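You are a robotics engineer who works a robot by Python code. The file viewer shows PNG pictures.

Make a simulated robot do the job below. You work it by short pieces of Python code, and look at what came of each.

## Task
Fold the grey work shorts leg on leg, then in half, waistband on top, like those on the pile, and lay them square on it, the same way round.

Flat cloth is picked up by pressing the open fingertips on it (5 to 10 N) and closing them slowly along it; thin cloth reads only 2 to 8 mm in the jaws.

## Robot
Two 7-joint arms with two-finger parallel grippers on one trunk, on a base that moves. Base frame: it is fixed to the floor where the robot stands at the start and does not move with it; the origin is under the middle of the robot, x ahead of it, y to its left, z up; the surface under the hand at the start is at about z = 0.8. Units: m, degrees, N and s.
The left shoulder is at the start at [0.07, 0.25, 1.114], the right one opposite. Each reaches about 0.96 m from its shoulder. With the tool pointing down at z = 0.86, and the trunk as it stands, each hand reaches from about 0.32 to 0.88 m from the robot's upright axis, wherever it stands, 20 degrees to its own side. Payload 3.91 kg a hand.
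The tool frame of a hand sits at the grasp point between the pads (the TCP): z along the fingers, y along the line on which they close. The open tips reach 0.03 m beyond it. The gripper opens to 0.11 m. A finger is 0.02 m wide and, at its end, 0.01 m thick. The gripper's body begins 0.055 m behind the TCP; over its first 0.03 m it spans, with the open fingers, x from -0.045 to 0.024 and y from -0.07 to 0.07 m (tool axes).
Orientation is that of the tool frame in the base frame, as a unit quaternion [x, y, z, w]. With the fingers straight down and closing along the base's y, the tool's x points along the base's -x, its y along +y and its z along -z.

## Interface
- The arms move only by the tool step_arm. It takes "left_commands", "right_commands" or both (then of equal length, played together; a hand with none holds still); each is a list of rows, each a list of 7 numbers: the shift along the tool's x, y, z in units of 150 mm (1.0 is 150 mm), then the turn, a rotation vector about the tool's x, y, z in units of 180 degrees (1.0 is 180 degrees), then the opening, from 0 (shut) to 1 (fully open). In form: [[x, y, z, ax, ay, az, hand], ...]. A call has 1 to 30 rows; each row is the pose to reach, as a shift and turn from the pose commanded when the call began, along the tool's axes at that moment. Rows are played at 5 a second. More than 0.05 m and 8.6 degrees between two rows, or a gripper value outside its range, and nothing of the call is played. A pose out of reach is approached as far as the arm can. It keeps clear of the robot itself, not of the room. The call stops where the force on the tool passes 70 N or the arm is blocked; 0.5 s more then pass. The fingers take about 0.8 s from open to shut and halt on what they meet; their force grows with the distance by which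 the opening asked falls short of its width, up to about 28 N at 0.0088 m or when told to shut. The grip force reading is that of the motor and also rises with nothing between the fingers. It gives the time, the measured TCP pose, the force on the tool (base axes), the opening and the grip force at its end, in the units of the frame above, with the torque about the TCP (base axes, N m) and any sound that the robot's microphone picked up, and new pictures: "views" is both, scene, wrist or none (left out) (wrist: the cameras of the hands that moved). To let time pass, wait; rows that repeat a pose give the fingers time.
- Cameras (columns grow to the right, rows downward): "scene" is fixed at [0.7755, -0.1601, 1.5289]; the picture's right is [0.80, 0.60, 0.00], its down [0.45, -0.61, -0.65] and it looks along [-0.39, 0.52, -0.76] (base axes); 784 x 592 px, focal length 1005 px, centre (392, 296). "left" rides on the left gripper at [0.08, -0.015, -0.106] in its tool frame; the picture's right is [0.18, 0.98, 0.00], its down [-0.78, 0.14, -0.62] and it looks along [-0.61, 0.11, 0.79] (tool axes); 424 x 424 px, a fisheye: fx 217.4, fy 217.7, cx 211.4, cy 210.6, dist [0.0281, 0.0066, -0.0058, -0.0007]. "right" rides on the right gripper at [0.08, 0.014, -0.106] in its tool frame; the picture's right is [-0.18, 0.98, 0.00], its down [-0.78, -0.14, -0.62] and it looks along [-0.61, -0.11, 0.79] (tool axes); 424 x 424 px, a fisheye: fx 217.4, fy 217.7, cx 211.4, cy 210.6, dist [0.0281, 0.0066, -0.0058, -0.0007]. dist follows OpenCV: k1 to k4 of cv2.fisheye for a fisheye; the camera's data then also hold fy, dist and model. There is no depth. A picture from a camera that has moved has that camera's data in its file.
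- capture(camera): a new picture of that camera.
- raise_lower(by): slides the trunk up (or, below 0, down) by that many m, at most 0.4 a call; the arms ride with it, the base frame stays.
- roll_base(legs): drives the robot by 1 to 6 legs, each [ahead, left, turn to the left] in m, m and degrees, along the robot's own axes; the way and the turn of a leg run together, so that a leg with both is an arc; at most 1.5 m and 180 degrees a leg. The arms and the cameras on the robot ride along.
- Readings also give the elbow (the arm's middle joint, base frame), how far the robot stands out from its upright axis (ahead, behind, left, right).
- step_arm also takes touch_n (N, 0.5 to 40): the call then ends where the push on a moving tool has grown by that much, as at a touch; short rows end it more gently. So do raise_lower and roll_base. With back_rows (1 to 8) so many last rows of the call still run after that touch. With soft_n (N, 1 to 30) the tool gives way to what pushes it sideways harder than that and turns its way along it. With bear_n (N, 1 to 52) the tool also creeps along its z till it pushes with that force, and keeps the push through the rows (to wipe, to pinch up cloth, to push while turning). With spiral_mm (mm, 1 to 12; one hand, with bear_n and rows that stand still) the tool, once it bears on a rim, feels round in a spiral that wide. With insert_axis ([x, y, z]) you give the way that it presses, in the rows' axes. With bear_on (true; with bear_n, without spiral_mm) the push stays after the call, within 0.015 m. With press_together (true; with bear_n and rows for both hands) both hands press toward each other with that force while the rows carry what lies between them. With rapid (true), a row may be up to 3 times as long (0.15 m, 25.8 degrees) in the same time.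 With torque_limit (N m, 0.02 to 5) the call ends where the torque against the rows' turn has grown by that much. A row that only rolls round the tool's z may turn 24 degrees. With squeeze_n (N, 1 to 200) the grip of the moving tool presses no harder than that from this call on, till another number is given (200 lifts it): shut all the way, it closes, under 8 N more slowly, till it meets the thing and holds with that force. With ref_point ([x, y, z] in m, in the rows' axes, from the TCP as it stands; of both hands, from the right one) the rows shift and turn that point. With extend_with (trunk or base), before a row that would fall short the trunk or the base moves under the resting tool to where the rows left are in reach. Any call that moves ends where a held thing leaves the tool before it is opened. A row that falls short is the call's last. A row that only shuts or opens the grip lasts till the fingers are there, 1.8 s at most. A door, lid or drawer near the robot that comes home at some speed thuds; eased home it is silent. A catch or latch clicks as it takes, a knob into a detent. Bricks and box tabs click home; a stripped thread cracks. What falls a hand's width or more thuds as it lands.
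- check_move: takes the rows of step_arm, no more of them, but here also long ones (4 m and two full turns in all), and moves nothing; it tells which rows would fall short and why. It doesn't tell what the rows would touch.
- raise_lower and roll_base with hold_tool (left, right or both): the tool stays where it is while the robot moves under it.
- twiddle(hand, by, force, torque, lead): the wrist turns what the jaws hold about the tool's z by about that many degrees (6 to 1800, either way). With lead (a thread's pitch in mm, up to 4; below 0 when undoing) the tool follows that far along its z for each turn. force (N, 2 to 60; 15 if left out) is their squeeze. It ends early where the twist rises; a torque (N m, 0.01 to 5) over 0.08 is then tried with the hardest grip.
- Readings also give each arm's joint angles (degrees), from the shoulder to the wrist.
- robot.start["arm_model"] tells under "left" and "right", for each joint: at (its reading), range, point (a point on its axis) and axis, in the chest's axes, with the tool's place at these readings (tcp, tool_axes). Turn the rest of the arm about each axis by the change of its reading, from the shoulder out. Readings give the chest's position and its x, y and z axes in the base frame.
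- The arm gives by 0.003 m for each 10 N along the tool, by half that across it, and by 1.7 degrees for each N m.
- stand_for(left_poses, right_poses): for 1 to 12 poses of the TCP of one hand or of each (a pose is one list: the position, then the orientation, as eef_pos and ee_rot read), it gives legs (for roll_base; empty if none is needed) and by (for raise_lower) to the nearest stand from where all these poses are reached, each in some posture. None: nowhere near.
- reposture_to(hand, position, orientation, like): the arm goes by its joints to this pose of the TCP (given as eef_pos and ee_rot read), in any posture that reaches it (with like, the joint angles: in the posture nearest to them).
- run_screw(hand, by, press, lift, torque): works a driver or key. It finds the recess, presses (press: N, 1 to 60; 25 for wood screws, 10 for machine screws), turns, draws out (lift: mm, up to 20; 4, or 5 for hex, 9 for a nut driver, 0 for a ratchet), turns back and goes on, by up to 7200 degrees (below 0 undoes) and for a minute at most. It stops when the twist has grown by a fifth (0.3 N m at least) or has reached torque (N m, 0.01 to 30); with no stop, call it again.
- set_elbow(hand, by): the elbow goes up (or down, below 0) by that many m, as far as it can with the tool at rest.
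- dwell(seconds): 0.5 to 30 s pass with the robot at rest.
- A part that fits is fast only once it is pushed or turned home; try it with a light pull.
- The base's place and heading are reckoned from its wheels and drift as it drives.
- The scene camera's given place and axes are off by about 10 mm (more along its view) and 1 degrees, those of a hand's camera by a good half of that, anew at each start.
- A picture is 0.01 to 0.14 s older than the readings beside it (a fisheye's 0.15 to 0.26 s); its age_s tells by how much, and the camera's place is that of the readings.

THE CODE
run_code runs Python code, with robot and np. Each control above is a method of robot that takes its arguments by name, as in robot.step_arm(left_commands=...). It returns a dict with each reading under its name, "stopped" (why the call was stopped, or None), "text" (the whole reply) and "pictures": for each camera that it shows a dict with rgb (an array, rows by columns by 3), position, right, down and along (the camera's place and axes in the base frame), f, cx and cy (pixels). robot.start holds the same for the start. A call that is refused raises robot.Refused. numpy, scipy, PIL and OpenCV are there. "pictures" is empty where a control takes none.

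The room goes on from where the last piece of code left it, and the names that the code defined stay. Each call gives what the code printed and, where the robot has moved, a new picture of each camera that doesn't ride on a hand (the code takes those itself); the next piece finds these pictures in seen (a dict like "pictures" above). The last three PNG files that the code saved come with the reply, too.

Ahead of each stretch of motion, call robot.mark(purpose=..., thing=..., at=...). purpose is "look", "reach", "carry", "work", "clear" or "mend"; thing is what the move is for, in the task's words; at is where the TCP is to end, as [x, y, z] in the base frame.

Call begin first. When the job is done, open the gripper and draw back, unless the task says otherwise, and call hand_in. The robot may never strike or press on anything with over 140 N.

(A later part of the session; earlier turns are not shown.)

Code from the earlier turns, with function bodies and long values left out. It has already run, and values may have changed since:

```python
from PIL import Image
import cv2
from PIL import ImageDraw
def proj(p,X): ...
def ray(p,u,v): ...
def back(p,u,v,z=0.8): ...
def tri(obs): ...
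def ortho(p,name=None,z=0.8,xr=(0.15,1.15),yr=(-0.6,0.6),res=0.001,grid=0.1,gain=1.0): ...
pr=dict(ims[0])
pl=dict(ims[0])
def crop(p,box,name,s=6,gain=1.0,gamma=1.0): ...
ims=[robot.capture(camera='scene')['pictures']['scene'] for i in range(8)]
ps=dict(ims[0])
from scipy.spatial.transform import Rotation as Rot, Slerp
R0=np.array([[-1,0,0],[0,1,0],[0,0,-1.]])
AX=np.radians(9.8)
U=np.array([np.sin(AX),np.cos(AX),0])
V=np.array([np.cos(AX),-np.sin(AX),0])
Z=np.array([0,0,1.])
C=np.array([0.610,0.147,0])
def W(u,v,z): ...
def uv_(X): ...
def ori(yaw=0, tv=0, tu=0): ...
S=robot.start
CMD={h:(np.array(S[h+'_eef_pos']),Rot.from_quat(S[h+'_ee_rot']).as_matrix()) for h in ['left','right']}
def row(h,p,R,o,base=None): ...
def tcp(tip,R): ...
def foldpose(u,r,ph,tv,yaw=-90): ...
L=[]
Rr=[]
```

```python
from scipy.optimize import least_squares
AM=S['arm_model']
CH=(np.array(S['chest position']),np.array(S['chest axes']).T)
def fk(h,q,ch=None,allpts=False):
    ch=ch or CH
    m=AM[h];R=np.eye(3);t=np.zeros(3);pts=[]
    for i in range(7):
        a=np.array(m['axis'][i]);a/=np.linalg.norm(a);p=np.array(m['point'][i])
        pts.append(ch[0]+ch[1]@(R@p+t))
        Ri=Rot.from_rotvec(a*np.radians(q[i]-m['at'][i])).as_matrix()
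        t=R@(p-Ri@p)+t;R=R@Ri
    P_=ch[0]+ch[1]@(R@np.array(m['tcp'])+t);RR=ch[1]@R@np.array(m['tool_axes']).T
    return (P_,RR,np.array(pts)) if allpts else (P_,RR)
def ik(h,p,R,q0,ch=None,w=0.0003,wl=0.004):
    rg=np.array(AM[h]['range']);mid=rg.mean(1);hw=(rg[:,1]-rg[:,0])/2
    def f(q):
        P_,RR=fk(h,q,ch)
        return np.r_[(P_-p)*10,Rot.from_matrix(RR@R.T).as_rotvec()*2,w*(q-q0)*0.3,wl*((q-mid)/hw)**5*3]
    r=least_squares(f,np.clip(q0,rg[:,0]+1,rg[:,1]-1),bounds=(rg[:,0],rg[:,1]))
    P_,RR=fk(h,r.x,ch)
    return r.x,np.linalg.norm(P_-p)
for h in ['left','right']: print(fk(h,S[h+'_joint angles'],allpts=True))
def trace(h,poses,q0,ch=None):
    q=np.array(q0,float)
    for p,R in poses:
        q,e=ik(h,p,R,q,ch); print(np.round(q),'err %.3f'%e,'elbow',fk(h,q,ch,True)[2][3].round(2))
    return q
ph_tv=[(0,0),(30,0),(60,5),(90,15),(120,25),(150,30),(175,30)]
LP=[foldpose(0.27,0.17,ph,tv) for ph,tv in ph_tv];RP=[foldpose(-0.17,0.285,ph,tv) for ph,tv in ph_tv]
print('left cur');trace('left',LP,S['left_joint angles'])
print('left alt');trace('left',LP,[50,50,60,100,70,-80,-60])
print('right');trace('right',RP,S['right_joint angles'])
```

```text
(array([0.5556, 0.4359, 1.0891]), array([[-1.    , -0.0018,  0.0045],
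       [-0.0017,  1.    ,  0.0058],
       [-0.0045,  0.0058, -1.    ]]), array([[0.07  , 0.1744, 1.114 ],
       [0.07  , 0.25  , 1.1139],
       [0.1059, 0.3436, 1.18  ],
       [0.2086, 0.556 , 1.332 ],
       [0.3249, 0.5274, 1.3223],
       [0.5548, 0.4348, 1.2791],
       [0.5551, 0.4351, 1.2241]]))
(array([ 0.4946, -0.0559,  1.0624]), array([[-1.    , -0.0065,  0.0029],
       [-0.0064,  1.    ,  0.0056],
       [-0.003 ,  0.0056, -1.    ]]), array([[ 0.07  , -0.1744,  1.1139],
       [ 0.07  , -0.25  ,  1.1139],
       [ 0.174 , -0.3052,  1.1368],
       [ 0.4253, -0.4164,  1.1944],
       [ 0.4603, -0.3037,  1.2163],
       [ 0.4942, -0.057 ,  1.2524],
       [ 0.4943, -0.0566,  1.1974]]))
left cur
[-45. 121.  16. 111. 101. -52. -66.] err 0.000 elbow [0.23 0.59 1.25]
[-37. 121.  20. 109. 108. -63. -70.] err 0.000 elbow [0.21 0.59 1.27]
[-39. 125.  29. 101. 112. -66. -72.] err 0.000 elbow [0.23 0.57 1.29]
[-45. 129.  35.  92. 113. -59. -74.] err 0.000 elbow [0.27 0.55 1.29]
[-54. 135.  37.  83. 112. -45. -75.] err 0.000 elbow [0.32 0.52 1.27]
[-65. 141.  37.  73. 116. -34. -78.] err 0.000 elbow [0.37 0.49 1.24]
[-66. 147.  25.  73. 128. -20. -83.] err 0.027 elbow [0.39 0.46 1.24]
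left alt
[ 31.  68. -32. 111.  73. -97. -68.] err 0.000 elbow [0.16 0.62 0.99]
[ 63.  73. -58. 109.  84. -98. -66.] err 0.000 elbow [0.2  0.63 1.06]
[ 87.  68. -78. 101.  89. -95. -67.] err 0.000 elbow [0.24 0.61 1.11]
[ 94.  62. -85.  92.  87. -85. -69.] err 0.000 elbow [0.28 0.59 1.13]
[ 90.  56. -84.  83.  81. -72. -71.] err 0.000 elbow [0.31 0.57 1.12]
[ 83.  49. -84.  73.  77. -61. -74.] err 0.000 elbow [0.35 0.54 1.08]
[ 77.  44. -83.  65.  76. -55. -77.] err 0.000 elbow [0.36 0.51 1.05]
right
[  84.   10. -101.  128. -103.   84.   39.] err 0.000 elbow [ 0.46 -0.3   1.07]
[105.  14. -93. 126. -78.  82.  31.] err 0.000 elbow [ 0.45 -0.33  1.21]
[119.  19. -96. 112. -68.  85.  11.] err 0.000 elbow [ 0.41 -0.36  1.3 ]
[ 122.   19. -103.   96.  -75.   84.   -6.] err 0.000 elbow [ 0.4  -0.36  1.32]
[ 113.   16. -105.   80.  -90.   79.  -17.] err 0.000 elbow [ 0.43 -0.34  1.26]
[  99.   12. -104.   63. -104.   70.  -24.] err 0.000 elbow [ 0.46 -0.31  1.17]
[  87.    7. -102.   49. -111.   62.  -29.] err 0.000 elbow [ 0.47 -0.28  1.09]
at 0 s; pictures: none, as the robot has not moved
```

```python
for uv in [(432,97),(655,243),(578,8)]: print('leg foot',back(ps,*uv,0.0))
for uv in [(438,147),(240,275),(610,265),(738,350)]: print('table',uv_(back(ps,*uv,0.8)))
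for z in (0.82,0.835,0.85):
    print(z,[uv_(back(pr,*uv,z)).round(3)[:2] for uv in [(53.5,137),(192.5,116.5),(197,213),(166,250),(172,243),(166,221),(90,235)]])
print([uv_(back(pr,*uv,0.8)).round(3)[:2] for uv in [(63,133),(202,121),(201.5,205)]])
def gp(u,v,z,yaw=0,tv=0,tu=0):
    R=ori(yaw,tv,tu); return tcp(W(u,v,z),R),R
for du in (0,-0.12,-0.25):
    ch=(CH[0]+du*U,CH[1])
    print('base du',du)
    print(' left far');trace('left',[gp(0.045,0.25,0.805,0,20),gp(-0.2,0.17,1.12,0,20),gp(-0.5,0.17,0.85,0,20,30)],[80,40,-85,65,76,-55,0],ch)
    print(' right near');trace('right',[gp(0.045,0.03,0.805,0,10),gp(-0.2,-0.05,1.12,0,10),gp(-0.5,-0.05,0.85,0,10,30)],[90,10,-100,80,-90,80,-90],ch)
    print(' left near');trace('left',[gp(0.045,0.03,0.805,0,20),gp(-0.2,-0.05,1.12,0,20),gp(-0.5,-0.05,0.85,0,20,30)],[80,40,-85,65,76,-55,0],ch)
    print(' right far');trace('right',[gp(0.045,0.25,0.805,0,25),gp(-0.2,0.17,1.12,0,25),gp(-0.5,0.17,0.85,0,25,30)],[90,10,-100,80,-90,80,-90],ch)
```

```text
leg foot [-0.3011  1.4556  0.    ]
leg foot [0.3532 1.3366 0.    ]
leg foot [-0.2048  1.9924  0.    ]
table [ 0.3406 -0.3559  0.8   ]
table [ 0.0679 -0.3571  0.8   ]
table [ 0.3383 -0.117   0.8   ]
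table [0.3397 0.0293 0.8   ]
0.82 [array([-0.516, -0.066]), array([-0.248, -0.077]), array([-0.247,  0.117]), array([-0.327,  0.23 ]), array([-0.309,  0.205]), array([-0.314,  0.138]), array([-0.517,  0.185])]
0.835 [array([-0.503, -0.07 ]), array([-0.246, -0.081]), array([-0.246,  0.105]), array([-0.322,  0.213]), array([-0.305,  0.189]), array([-0.31 ,  0.125]), array([-0.505,  0.171])]
0.85 [array([-0.49 , -0.074]), array([-0.245, -0.084]), array([-0.245,  0.093]), array([-0.318,  0.196]), array([-0.301,  0.174]), array([-0.306,  0.112]), array([-0.492,  0.156])]
[array([-0.506, -0.066]), array([-0.234, -0.064]), array([-0.239,  0.111])]
base du 0
 left far
[ 80.  13. -85.  42.  75. -66.  21.] err 0.000 elbow [0.46 0.32 1.05]
[109.  -2. -90.  52.  91. -87.  44.] err 0.000 elbow [0.45 0.22 1.25]
[ 81. -23. -90.  52.  48. -77.  56.] err 0.106 elbow [0.43 0.08 1.06]
 right near
[  85.  -13.  -98.   54. -101.   80. -101.] err 0.000 elbow [ 0.45 -0.14  1.07]
[124.  23. -98. 101. -68.  90. -94.] err 0.000 elbow [ 0.38 -0.39  1.32]
[  90.   85. -103.  123.  -82.   51. -136.] err 0.000 elbow [ 0.12 -0.65  1.11]
 left near
[ 77.  43. -88. 102.  63. -73.  53.] err 0.000 elbow [0.37 0.51 1.04]
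[119.  16. -90. 101.  99. -88.  77.] err 0.000 elbow [0.41 0.34 1.3 ]
[  78.  -23.  -90.   75.   53. -100.   76.] err 0.072 elbow [0.42 0.08 1.04]
 right far
[  80.  -23.  -90.   14. -116.   58. -127.] err 0.033 elbow [ 0.43 -0.08  1.05]
[ 113.   18.  -96.   73.  -92.   87. -116.] err 0.000 elbow [ 0.43 -0.35  1.26]
[  81.   66.  -91.   93.  -85.   43. -141.] err 0.000 elbow [ 0.25 -0.61  1.08]
base du -0.12
 left far
[ 80.  19. -83.  34.  79. -65.   6.] err 0.000 elbow [0.43 0.24 1.05]
[109.  12. -91.  61.  92. -87.  39.] err 0.000 elbow [0.42 0.2  1.24]
[ 81. -23. -90.  45.  48. -87.  51.] err 0.050 elbow [ 0.41 -0.04  1.06]
 right near
[  80.  -23.  -90.   42. -109.   74. -104.] err 0.037 elbow [ 0.4  -0.19  1.05]
[121.   6. -95.  85. -69.  91. -93.] err 0.000 elbow [ 0.39 -0.39  1.32]
[  87.   69. -100.  126.  -96.   49. -111.] err 0.000 elbow [ 0.21 -0.74  1.1 ]
 left near
[ 76.  54. -86.  98.  69. -68.  38.] err 0.000 elbow [0.3  0.44 1.05]
[119.  32. -91. 108.  99. -88.  67.] err 0.000 elbow [0.36 0.33 1.28]
[  77.  -23.  -91.   73.   52. -115.   74.] err 0.007 elbow [ 0.4  -0.04  1.03]
 right far
[  79.  -23.  -90.   22. -121.   50. -118.] err 0.092 elbow [ 0.4  -0.19  1.05]
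[ 111.   -0.  -94.   54.  -93.   88. -117.] err 0.000 elbow [ 0.42 -0.35  1.25]
[  82.   55.  -92.   95.  -99.   43. -121.] err 0.000 elbow [ 0.3  -0.68  1.08]
base du -0.25
 left far
[ 81.  14. -77.   6.  85. -62. -20.] err 0.008 elbow [0.42 0.08 1.06]
[108.  24. -90.  62.  92. -87.  29.] err 0.000 elbow [0.38 0.15 1.23]
[ 85. -22. -99.  36.  58. -91.  45.] err 0.000 elbow [ 0.39 -0.16  1.08]
 right near
[  78.  -23.  -90.   45. -112.   58. -100.] err 0.113 elbow [ 0.38 -0.32  1.04]
[118. -14. -94.  59. -71.  94. -98.] err 0.000 elbow [ 0.37 -0.38  1.29]
[  84.   49.  -96.  123. -108.   53.  -90.] err 0.000 elbow [ 0.3  -0.79  1.08]
 left near
[ 76.  61. -85.  87.  77. -63.  18.] err 0.000 elbow [0.24 0.34 1.06]
[118.  48. -92. 110.  98. -89.  53.] err 0.000 elbow [0.28 0.29 1.25]
[ 100.  -11. -112.   92.   79.  -95.   87.] err 0.000 elbow [ 0.41 -0.09  1.18]
 right far
[  78.  -23.  -90.   29. -125.   42. -112.] err 0.172 elbow [ 0.38 -0.32  1.04]
[ 108.  -23.  -90.   21.  -98.   85. -127.] err 0.012 elbow [ 0.37 -0.32  1.23]
[  80.   40.  -89.   92. -111.   48. -106.] err 0.000 elbow [ 0.34 -0.74  1.06]
at 0 s; pictures: none, as the robot has not moved
```

```python
LAST={}
def upd(r,hands=('left','right')):
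    for h in hands: CMD[h]=(np.array(r[h+'_eef_pos']),Rot.from_quat(r[h+'_ee_rot']).as_matrix())
def tip_of(r,h):
    R=Rot.from_quat(r[h+'_ee_rot']).as_matrix();return np.array(r[h+'_eef_pos'])+0.03*R[:,2]
def show(r):
    LAST['r']=r
    print('t',r.get('time_s'),'stopped',r['stopped'])
    for h in ['left','right']:
        if h+'_eef_pos' in r:
            print(h,'tip uvz',uv_(tip_of(r,h)).round(4),'F',r.get(h+'_ft_force'),'open',r.get(h+'_opening'),'grip',r.get(h+'_grip_force'),'q',r.get(h+'_joint angles'))
    keys=set(r.keys())
    for l in r['text'].split('\n'):
        if l.split(':')[0] not in keys or l.startswith('robot') or l.startswith('chest pos'): print('  |',l)
def line(a,b,n,o0,o1,ease=True):
    sl=Slerp([0,1],Rot.from_matrix([a[1],b[1]]));out=[]
    for i in range(1,n+1):
        s=i/n
        if ease: s=0.5*s+0.5*(3*s*s-2*s**3)
        out.append((a[0]+(b[0]-a[0])*s,sl(s).as_matrix(),o0+(o1-o0)*s))
    return out
def rows(h,path): return [row(h,p,R,o) for p,R,o in path]
def run(L=None,Rr=None,check=False,**kw):
    a={}
    if L: a['left_commands']=rows('left',L)
    if Rr: a['right_commands']=rows('right',Rr)
    if check:
        t=robot.check_move(**a)['text'];print(t);return t
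    r=robot.step_arm(**a,**kw);show(r)
    free=r['stopped'] is None and 'bear_n' not in kw and 'short' not in r['text']
    for h,pa in (('left',L),('right',Rr)):
        if pa:
            if free: CMD[h]=(pa[-1][0],pa[-1][1])
            else: upd(r,[h])
    return r
def snap(c,n=4):
    ims=[robot.capture(camera=c)['pictures'][c] for i in range(n+1)][1:]
    p=dict(ims[-1]);p['rgb']=np.mean([i['rgb'] for i in ims],0).astype(np.uint8);return p
def big(p,name,gain=1.3,s=2): crop(p,(0,0,p['rgb'].shape[1],p['rgb'].shape[0]),name,s=s,gain=gain)
Lp=gp(0.268,-0.185,0.87,-90);Rp=gp(-0.168,-0.295,0.87,-90)
q,e=ik('left',*Lp,[70,70,-65,109,84,-98,-66]);print(q,e)
pathR=line(CMD['right'],Rp,16,1,0.45)
run(Rr=pathR,check=True)
robot.mark(purpose='reach',thing='grey work shorts, near waistband corner',at=Lp[0].tolist())
r=robot.reposture_to(hand='left',position=Lp[0].tolist(),orientation=Rot.from_matrix(Lp[1]).as_quat().tolist(),like=q.tolist());show(r);upd(r,['left'])
robot.mark(purpose='reach',thing='grey work shorts, near hem corner',at=Rp[0].tolist())
r=run(Rr=pathR)
pl1=snap('left');pr1=snap('right');ps1=snap('scene')
big(pl1,'l.png');big(pr1,'r.png')
```

```text
[ 72.6028  79.4574 -74.4153 115.1321  86.5114 -89.9337 -64.5559] 8.224347967421703e-07
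every row is in reach
t 5.1 stopped None
left tip uvz [ 0.2684 -0.1851  0.8703] F [0.0, -0.1, -0.1] open 0.1099 grip 0.0 q [67.9, 79.4, -68.9, 115.7, 86.0, -91.3, -64.1]
right tip uvz [-0.2175 -0.0757  1.0307] F [-0.1, 0.0, -0.1] open 0.1099 grip 0.0 q [102.4, 27.4, -83.3, 107.8, -75.7, 98.0, -98.2]
  | robot x, y, heading: [0.0016, 0.0015, 0.2]
  | chest position: [0.0037, 0.0014, 1.1137]
t 9.5 stopped None
left tip uvz [ 0.2683 -0.185   0.8702] F [-0.3, 0.0, -0.2] open 0.1099 grip 0.1 q [68.0, 79.3, -68.9, 115.7, 86.1, -91.4, -64.0]
right tip uvz [-0.1694 -0.2959  0.8705] F [0.1, 0.0, -0.2] open 0.0483 grip 0.1 q [96.8, 8.2, -98.8, 131.4, -90.1, 79.9, 42.3]
  | robot x, y, heading: [0.0016, 0.0015, 0.2]
  | chest position: [0.0034, 0.0019, 1.1136]
at 10 s; pictures: scene, l.png, r.png
```

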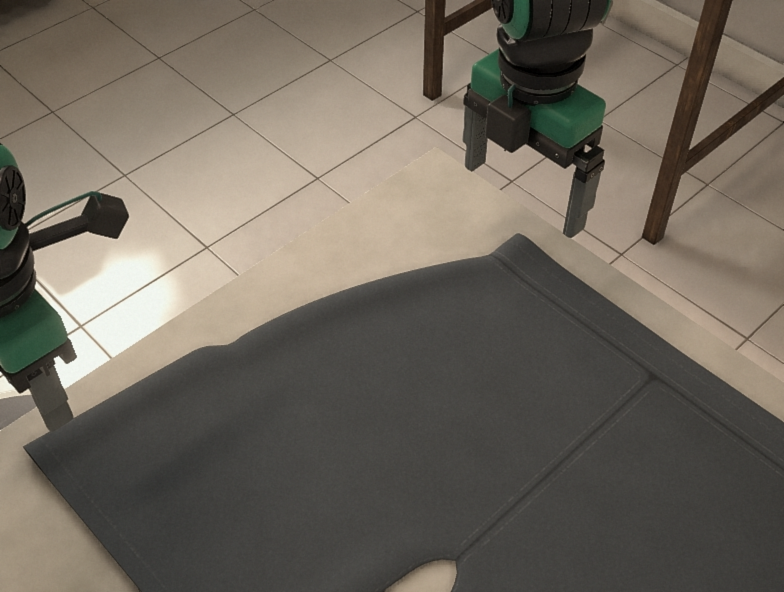

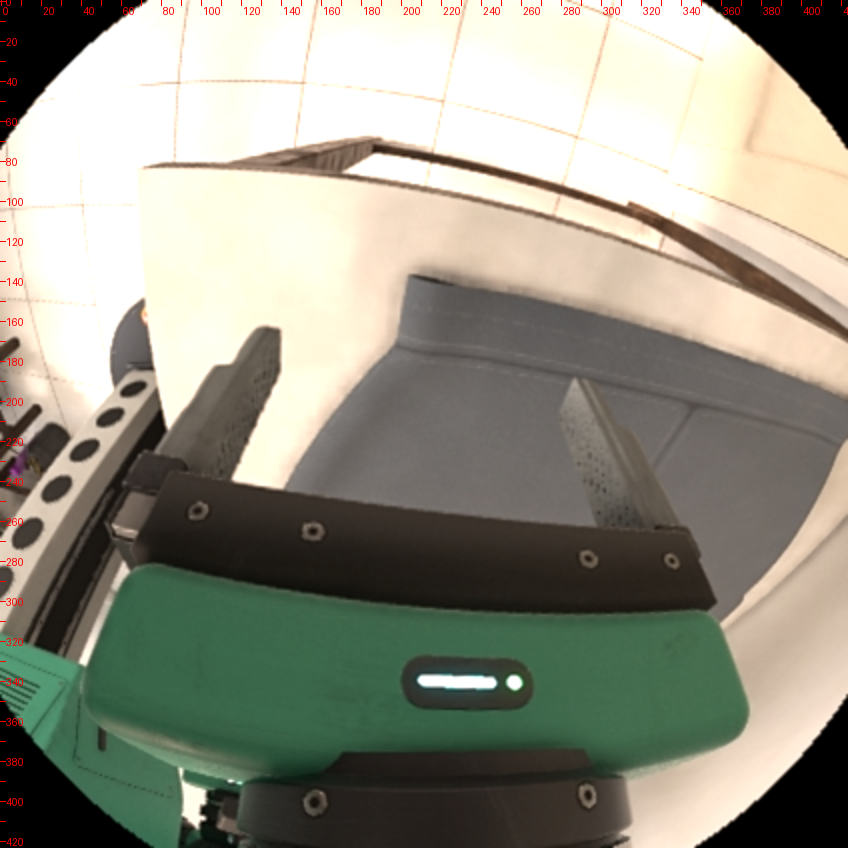

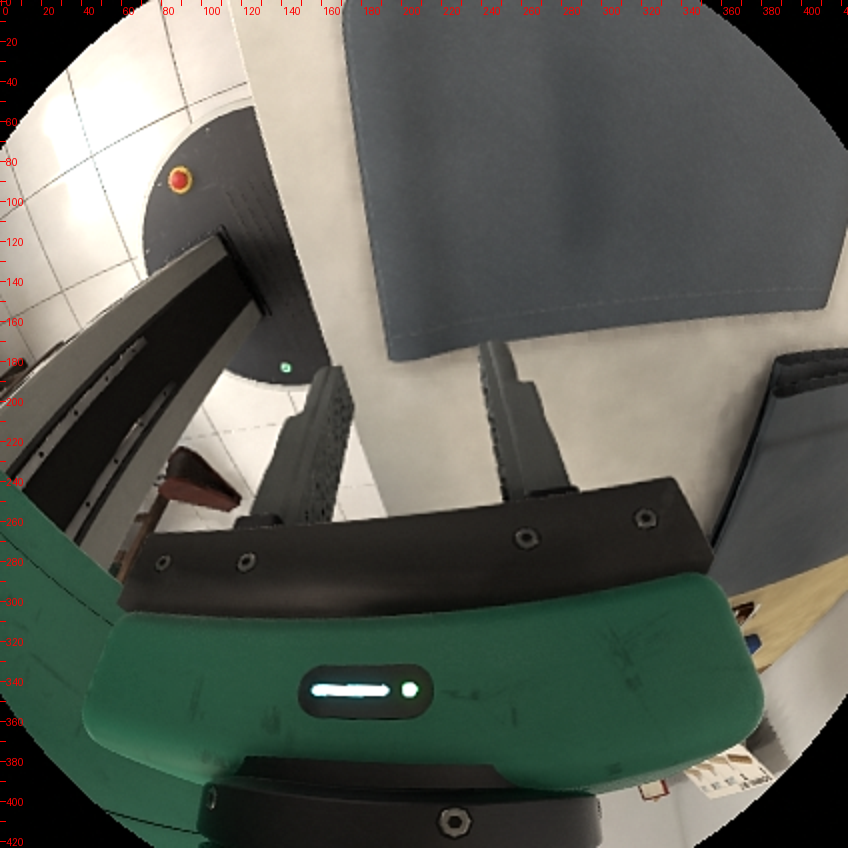

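```python
crop(pr1,(0,160,200,330),'c1.png',s=5,gain=1.4)
crop(pr1,(330,140,424,340),'c2.png',s=6,gain=2.0)
def orthoT(p,name=None,z=0.8,ur=(-0.6,0.4),vr=(-0.4,0.4),res=0.001,grid=0.05,gain=1.3):
    vs=np.arange(vr[1],vr[0],-res);us=np.arange(ur[1],ur[0],-res)
    Vv,Uu=np.meshgrid(vs,us,indexing='ij')
    X=C+Uu[...,None]*U+Vv[...,None]*V+z*Z
    uv=proj(p,X).astype(np.float32)
    im=cv2.remap(p['rgb'],uv[...,0],uv[...,1],cv2.INTER_CUBIC)
    im=np.clip(im.astype(float)*gain,0,255).astype(np.uint8)
    I=Image.fromarray(im);D=ImageDraw.Draw(I,'RGBA')
    if grid:
        for x in np.arange(np.ceil(vr[0]/grid)*grid,vr[1],grid):
            r=(vr[1]-x)/res;D.line([(0,r),(I.width,r)],fill=(255,255,0,50));D.text((2,r),f'{x:.2f}',fill=(255,0,0))
        for y in np.arange(np.ceil(ur[0]/grid)*grid,ur[1],grid):
            c=(ur[1]-y)/res;D.line([(c,0),(c,I.height)],fill=(255,255,0,50));D.text((c+2,2),f'{y:.2f}',fill=(255,0,0))
    if name:I.save(name)
    return I
def T(obs):
    X,e=tri(obs);return uv_(X).round(4),np.round(e,4)
print('near waist',T([(pl,236.3,63.5),(pl1,204.5,136.5)]),T([(ps,518,233),(pl1,204.5,136.5)]))
print('near waist lower',T([(pl,214,55),(pl1,198,172)]),T([(ps,490,254),(pl1,198,172)]))
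print('junction',T([(pl,177.5,154),(pl1,347,203)]),T([(ps,652,377),(pl1,347,203)]))
print('near hem',T([(ps1,24,447),(pr1,194,179)]))
print('inner hem',T([(pr,223.5,141.3),(pr1,412.5,153.5)]))
print('table corner',T([(ps,438,147),(pl1,71,83)]))
for z in (0.8,0.81): print(uv_(back(pr1,194,179,z)),uv_(back(pl1,204.5,136.5,z+0.01)))
orthoT(ps1,'c3.png',z=0.803)
```

```text
near waist (array([ 0.2862, -0.1932,  0.8201]), array([0.0015, 0.0015])) (array([ 0.2871, -0.1947,  0.8235]), array([0., 0.]))
near waist lower (array([ 0.2488, -0.1934,  0.8182]), array([0.0014, 0.0014])) (array([ 0.2493, -0.1955,  0.8204]), array([0.0008, 0.0008]))
junction (array([ 0.244 , -0.005 ,  0.8111]), array([0.0034, 0.0034])) (array([ 0.2453, -0.0053,  0.8124]), array([0.0045, 0.0045]))
near hem (array([-0.1889, -0.3162,  0.8209]), array([0.0027, 0.0027]))
inner hem (array([-0.1991, -0.029 ,  0.7987]), array([0.0033, 0.0033]))
table corner (array([ 0.3228, -0.3331,  0.8179]), array([0.007, 0.007]))
[-0.2026 -0.3223  0.8   ] [ 0.2826 -0.1944  0.81  ]
[-0.1971 -0.3204  0.81  ] [ 0.2859 -0.1946  0.82  ]
at 10 s; pictures: c1.png, c2.png, c3.png
```

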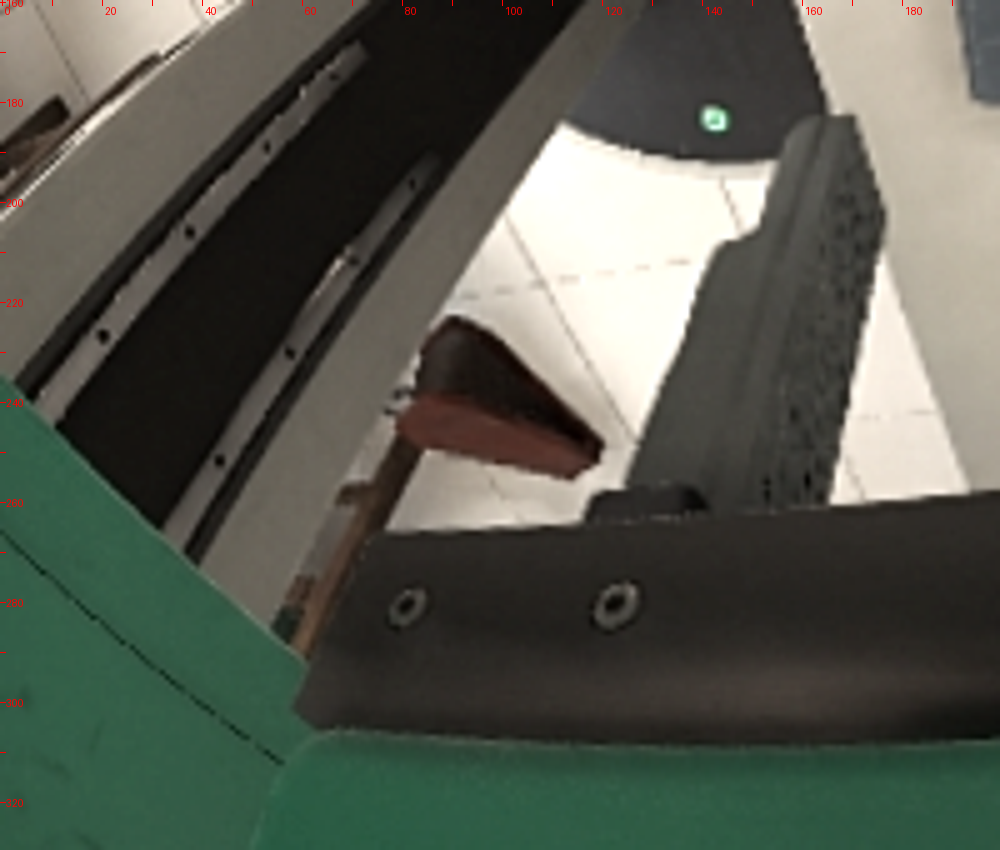

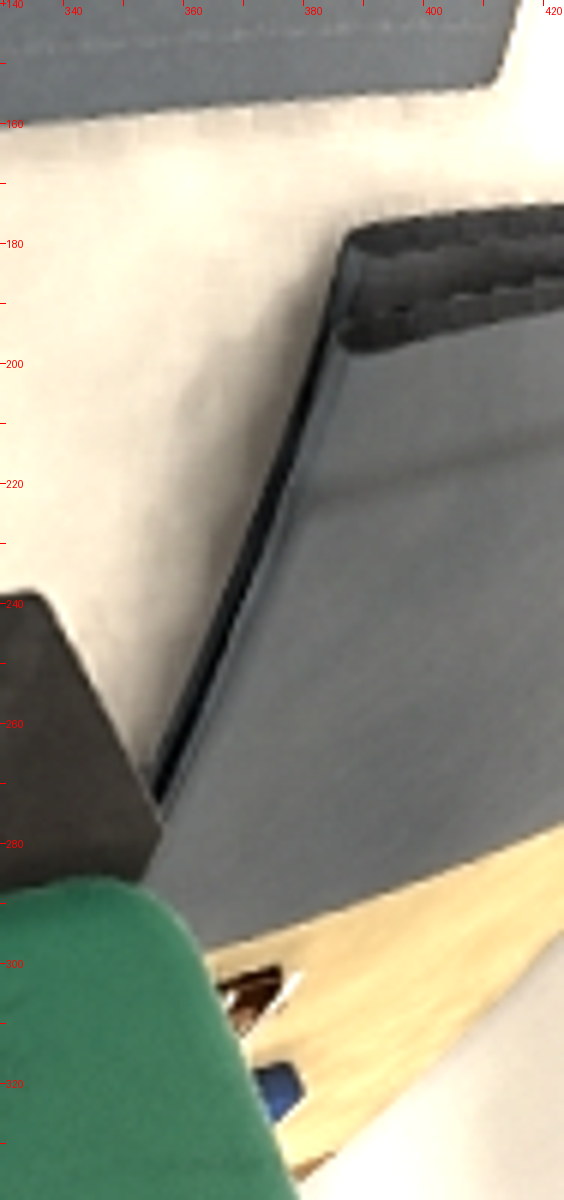

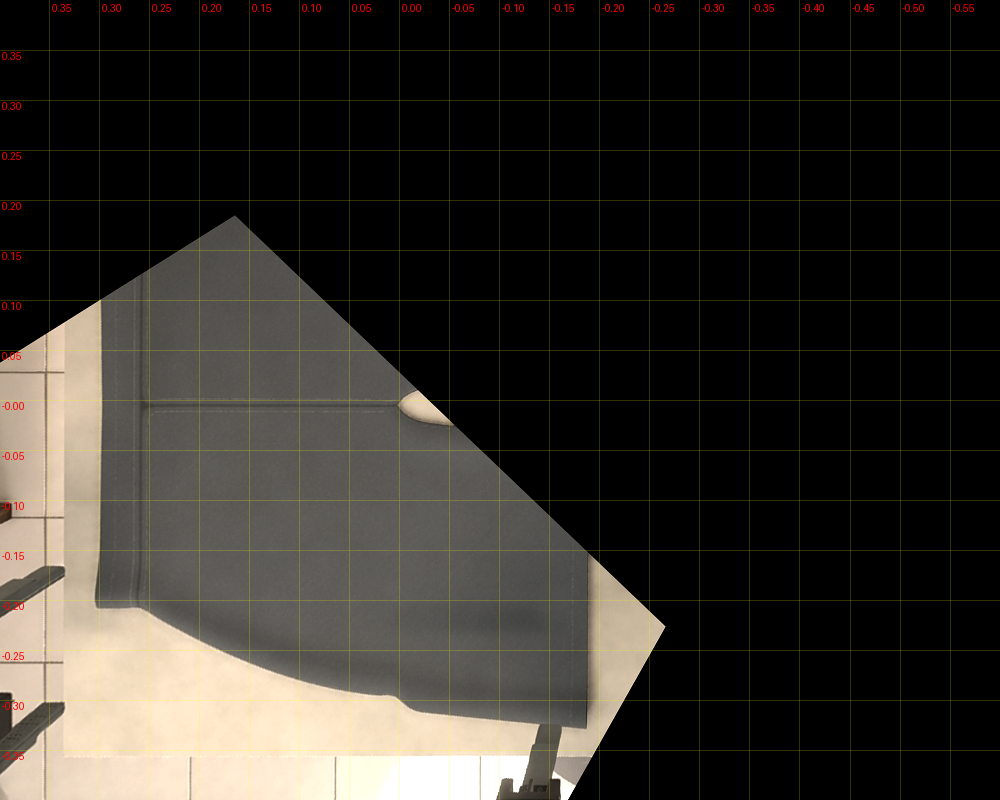

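```python
for uv in [(90,223),(120,249),(113,255),(79,245)]: print('floor thing',back(pr1,*uv,0.0),back(pr1,*uv,0.3))
Lg=gp(0.266,-0.1845,0.812,-90);Rg=gp(-0.171,-0.3055,0.812,-90)
og=0.046/0.11
robot.mark(purpose='reach',thing='grey work shorts, near side seam at waistband and hem',at=Lg[0].tolist())
pL=line(CMD['left'],gp(0.266,-0.1845,0.84,-90),3,0.8,og,False)+line(gp(0.266,-0.1845,0.84,-90),Lg,3,og,og,False)
pR=line(CMD['right'],gp(-0.171,-0.3055,0.84,-90),3,0.45,og,False)+line(gp(-0.171,-0.3055,0.84,-90),Rg,3,og,og,False)
r=run(pL,pR)
r=run([(*Lg,og)]*5,[(*Rg,og)]*5,bear_n=6)
pl2=snap('left');pr2=snap('right')
crop(pl2,(110,80,330,280),'l.png',s=4,gain=1.3);crop(pr2,(90,80,310,280),'r.png',s=4,gain=1.3)
```

```text
floor thing [-0.7755 -0.4584  0.    ] [-0.4499 -0.2897  0.3   ]
floor thing [-0.7122 -0.7497  0.    ] [-0.4054 -0.4941  0.3   ]
floor thing [-0.8166 -0.7918  0.    ] [-0.4787 -0.5237  0.3   ]
floor thing [-1.0456 -0.6103  0.    ] [-0.6394 -0.3963  0.3   ]
t 11.2 stopped None
left tip uvz [ 0.2652 -0.1839  0.8117] F [0.0, -0.1, -0.1] open 0.0464 grip 0.1 q [65.0, 78.5, -74.6, 114.5, 81.9, -83.5, -64.1]
right tip uvz [-0.1729 -0.3062  0.8116] F [0.2, 0.0, 0.1] open 0.0454 grip 0.2 q [91.4, 6.5, -106.2, 131.5, -100.2, 77.3, 45.6]
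  | robot x, y, heading: [0.0016, 0.0015, 0.2]
  | chest position: [0.0037, 0.0017, 1.1144]
t 12.5 stopped None
left tip uvz [ 0.2658 -0.1846  0.8013] F [-0.2, -0.2, 0.5] open 0.0464 grip 0.1 q [64.0, 78.4, -75.1, 114.2, 81.1, -82.3, -64.2]
right tip uvz [-0.1731 -0.3061  0.8034] F [0.5, -0.2, 0.8] open 0.0456 grip 0.1 q [90.6, 6.3, -107.2, 131.1, -101.4, 77.1, 45.7]
  | robot x, y, heading: [0.0016, 0.0015, 0.2]
  | chest position: [0.0035, 0.0017, 1.1144]
at 13 s; pictures: scene, l.png, r.png
```

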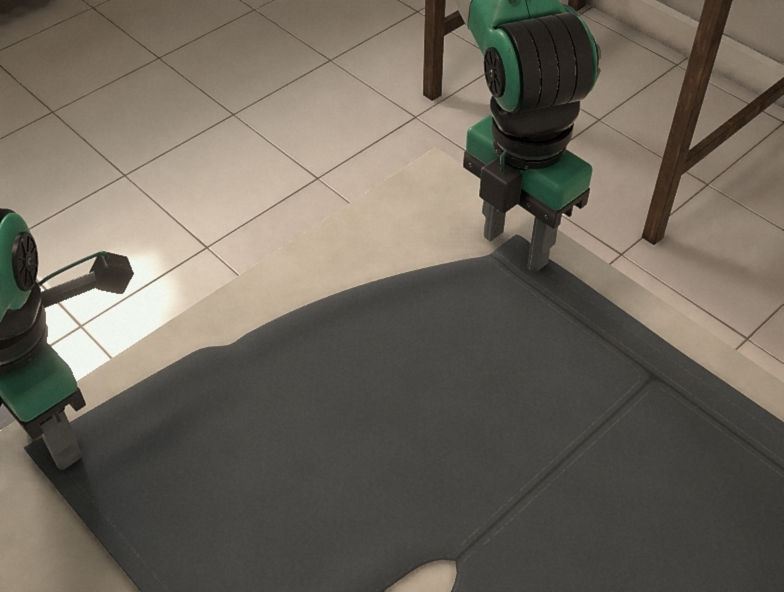

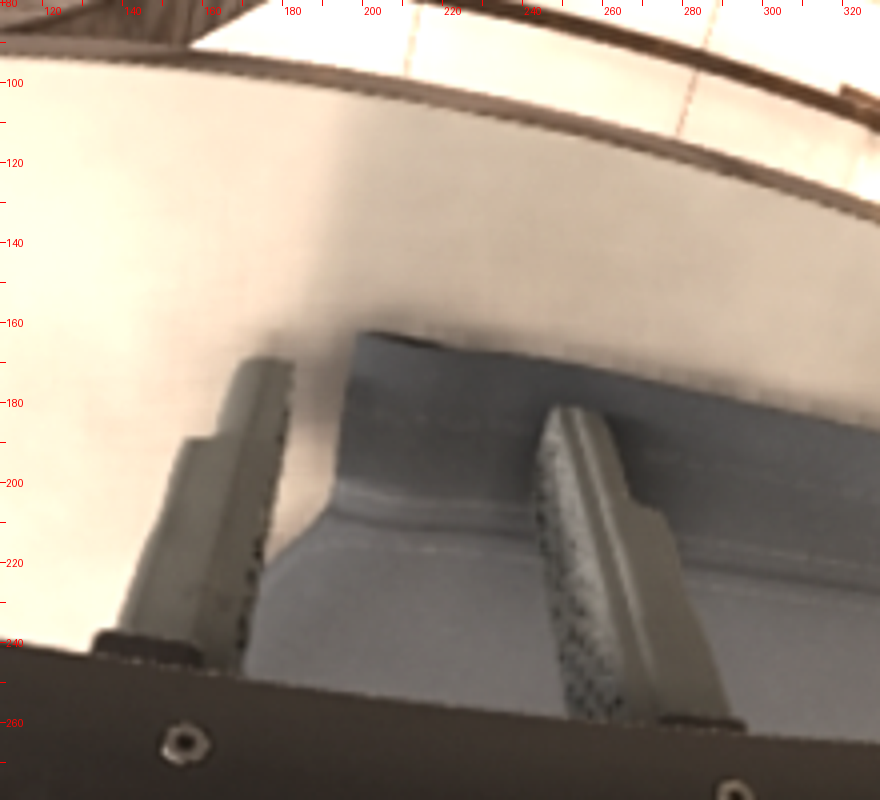

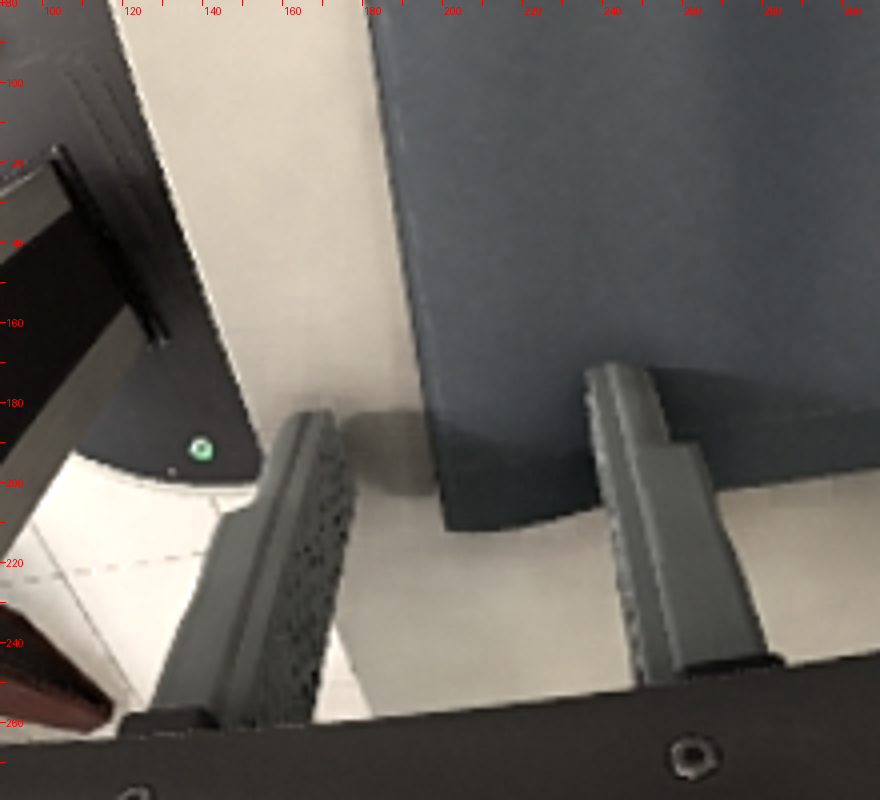

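```python
robot.mark(purpose='work',thing='grey work shorts: pinch the near side seam',at=(CMD['left'][0]+0.019*V).tolist())
def pinch(h,d,o0,nw=4,nc=8,ne=2):
    p,R=CMD[h]
    return [(p,R,o0)]*nw+[(p+d*(i/nc),R,o0*(1-i/nc)) for i in range(1,nc+1)]+[(p+d,R,0.0)]*ne
r=run(pinch('left',0.019*V,og),pinch('right',0.019*V,og),bear_n=7)
pl3=snap('left');pr3=snap('right')
crop(pl3,(110,80,330,280),'l.png',s=4,gain=1.3);crop(pr3,(90,80,310,280),'r.png',s=4,gain=1.3)
```

```text
t 15.5 stopped None
left tip uvz [ 0.2654 -0.1667  0.7994] F [-2.3, -0.4, 6.4] open 0.0065 grip 3.9 q [64.1, 75.9, -74.7, 111.6, 80.5, -82.5, -64.5]
right tip uvz [-0.1722 -0.288   0.8034] F [-1.9, 1.3, 7.2] open 0.0084 grip 6.8 q [90.8, 8.3, -107.1, 129.2, -100.3, 76.5, 41.6]
  | robot x, y, heading: [0.0016, 0.0015, 0.2]
  | chest position: [0.0023, 0.0016, 1.1146]
at 16 s; pictures: scene, l.png, r.png
```

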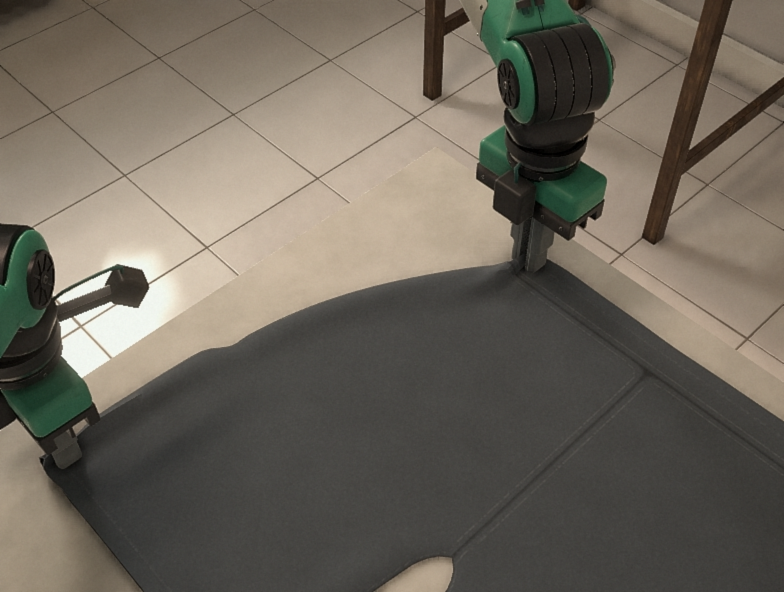

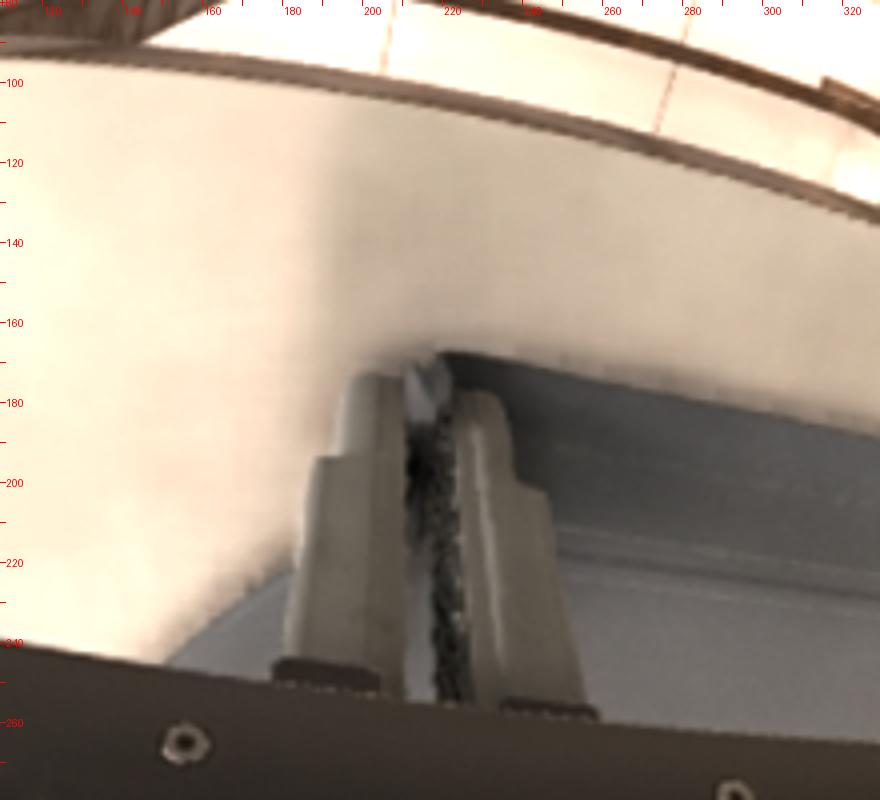

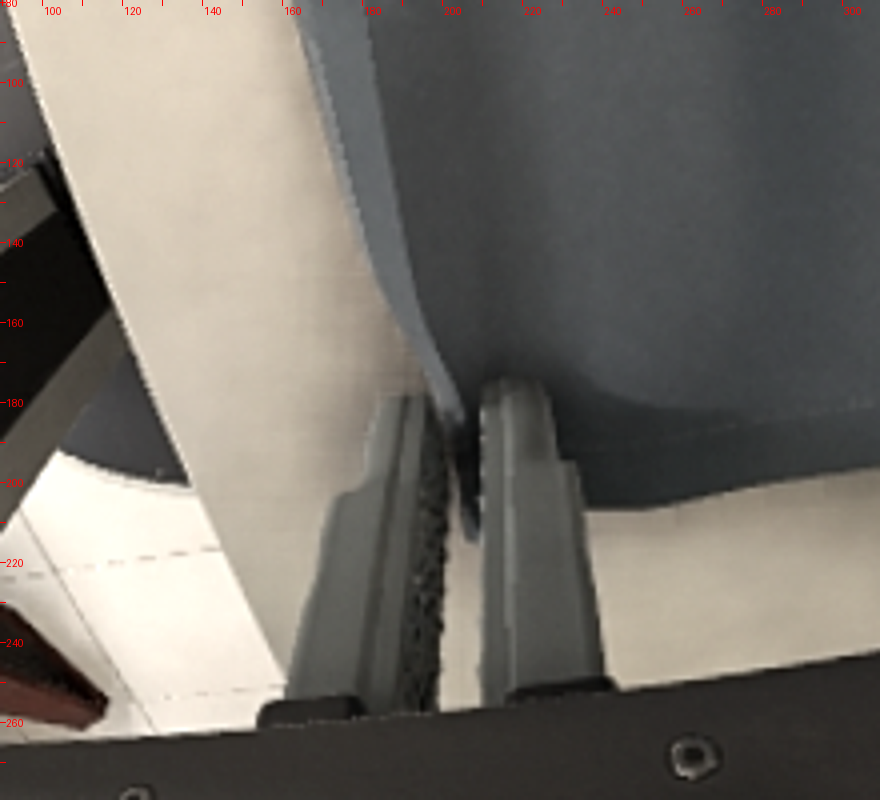

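```python
def arcpose(u,vc,r,ph,tv,k=0.94):
    a=np.radians(ph)
    return gp(u,vc-r*np.cos(a),0.802+k*r*np.sin(a),-90,tv)
def tvf(ph,end): return end*np.clip((ph-20)/140,0,1)
phs=np.interp(np.arange(1,23),[0,3,19,22],[0,12,115,128])
pL=[(*arcpose(0.2655,-0.007,0.159,ph,tvf(ph,15)),0.0) for ph in phs]
pR=[(*arcpose(-0.172,-0.003,0.284,ph,tvf(ph,25),0.96),0.0) for ph in phs]
phs2=np.linspace(135,176,6)
t=run(pL+[(*arcpose(0.2655,-0.007,0.159,ph,tvf(ph,15)),0.0) for ph in phs2],pR+[(*arcpose(-0.172,-0.003,0.284,ph,tvf(ph,25),0.96),0.0) for ph in phs2],check=True)
if 'every row' in t:
    robot.mark(purpose='work',thing='grey work shorts: fold leg on leg',at=arcpose(0.2655,-0.007,0.159,176,15)[0].tolist())
    r=run(pL,pR)
    pl4=snap('left');pr4=snap('right');ps4=snap('scene')
    big(pl4,'l.png');big(pr4,'r.png')
```

```text
every row is in reach
t 20.5 stopped None
left tip uvz [0.2649 0.0917 0.9156] F [-0.1, -0.6, -0.6] open 0.0043 grip 28.5 q [79.9, 46.2, -68.9, 72.1, 76.1, -89.8, -76.6]
right tip uvz [-0.1743  0.172   1.0157] F [0.4, 1.2, -1.1] open 0.0024 grip 26.6 q [103.2, 15.6, -94.3, 71.8, -95.5, 85.2, -23.8]
  | robot x, y, heading: [0.0016, 0.0015, 0.2]
  | chest position: [0.0048, 0.0013, 1.1135]
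at 21 s; pictures: scene, l.png, r.png
```

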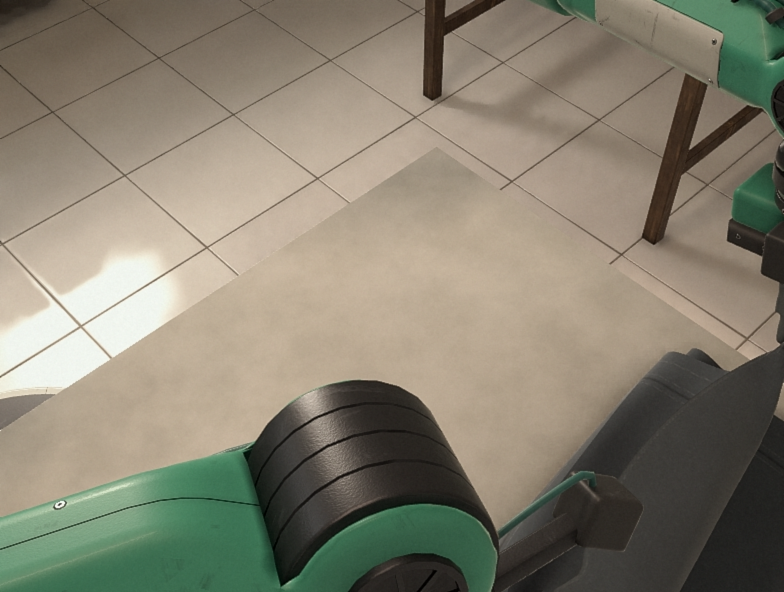

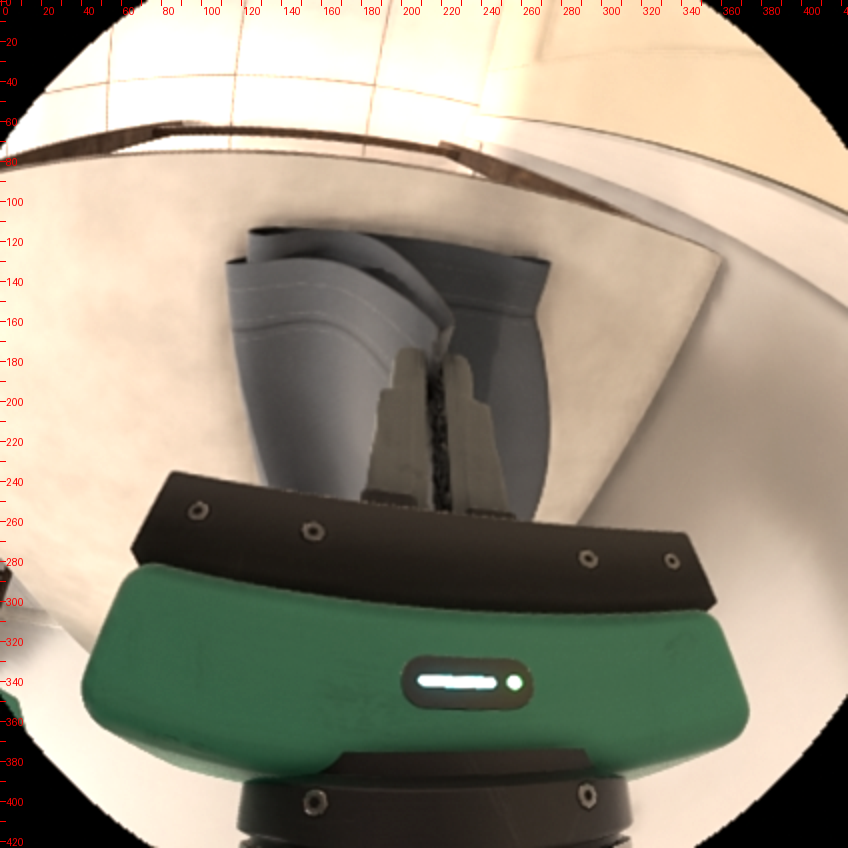

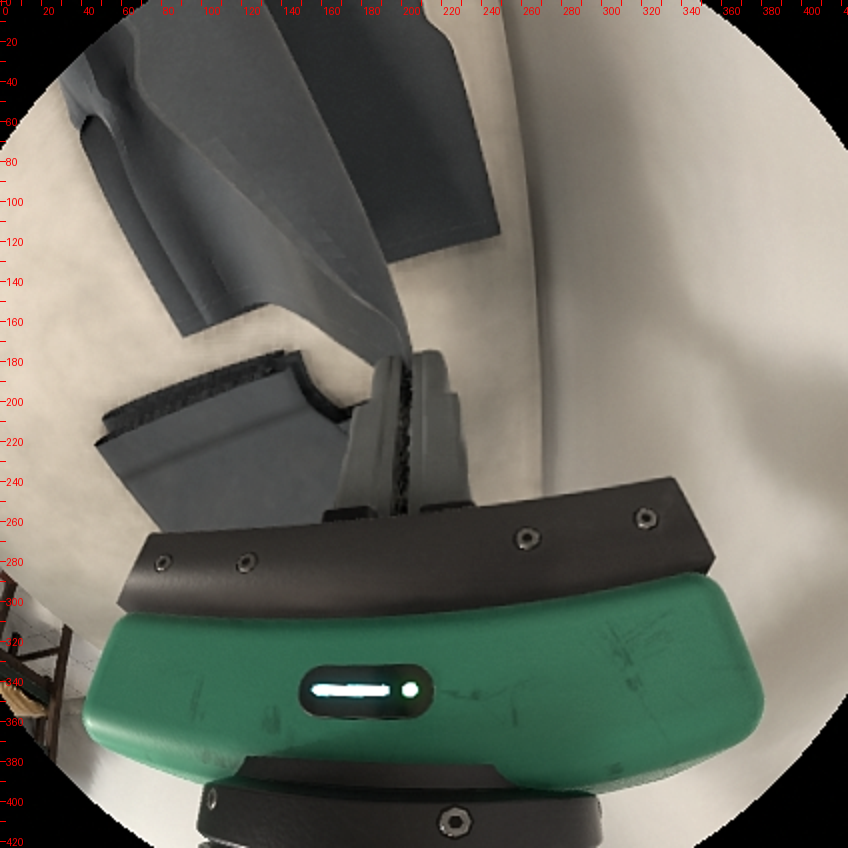

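```python
print('far waist',T([(pl,172.3,229.7),(pl4,275,130.5)]),uv_(back(pl4,275,130.5,0.818)))
print('far waist lower',T([(pl,158,225.5),(pl4,267.5,157)]))
print('far hem',T([(pl,19,211),(pr4,250,116.5)]),uv_(back(pr4,250,116.5,0.815)))
print('wall',[uv_(back(pr4,*uv,0.8)).round(3) for uv in [(249,0),(262,80),(268,160),(271,240)]],[uv_(back(pl4,*uv,0.8)).round(3) for uv in [(360,129),(290,260)]])
print('inner hem',uv_(back(pr4,92,168,0.81)))
orthoT(pr4,'c1.png',z=0.81,gain=1.8);orthoT(pl4,'c2.png',z=0.81,gain=1.3)
crop(pr4,(10,20,230,280),'c3.png',s=4,gain=2.0)
```

```text
far waist (array([0.2847, 0.1903, 0.8107]), array([0.0001, 0.0001])) [0.2865 0.1861 0.818 ]
far waist lower (array([0.2482, 0.1914, 0.8098]), array([0.001, 0.001]))
far hem (array([-0.1968,  0.3189,  0.7933]), array([0.0003, 0.0003])) [-0.1907  0.3078  0.815 ]
wall [array([0.01 , 0.346, 0.8  ]), array([-0.133,  0.347,  0.8  ]), array([-0.292,  0.346,  0.8  ]), array([-0.526,  0.35 ,  0.8  ])] [array([0.319, 0.347, 0.8  ]), array([0.01 , 0.346, 0.8  ])]
inner hem [-0.1952  0.0348  0.81  ]
at 21 s; pictures: c1.png, c2.png, c3.png
```

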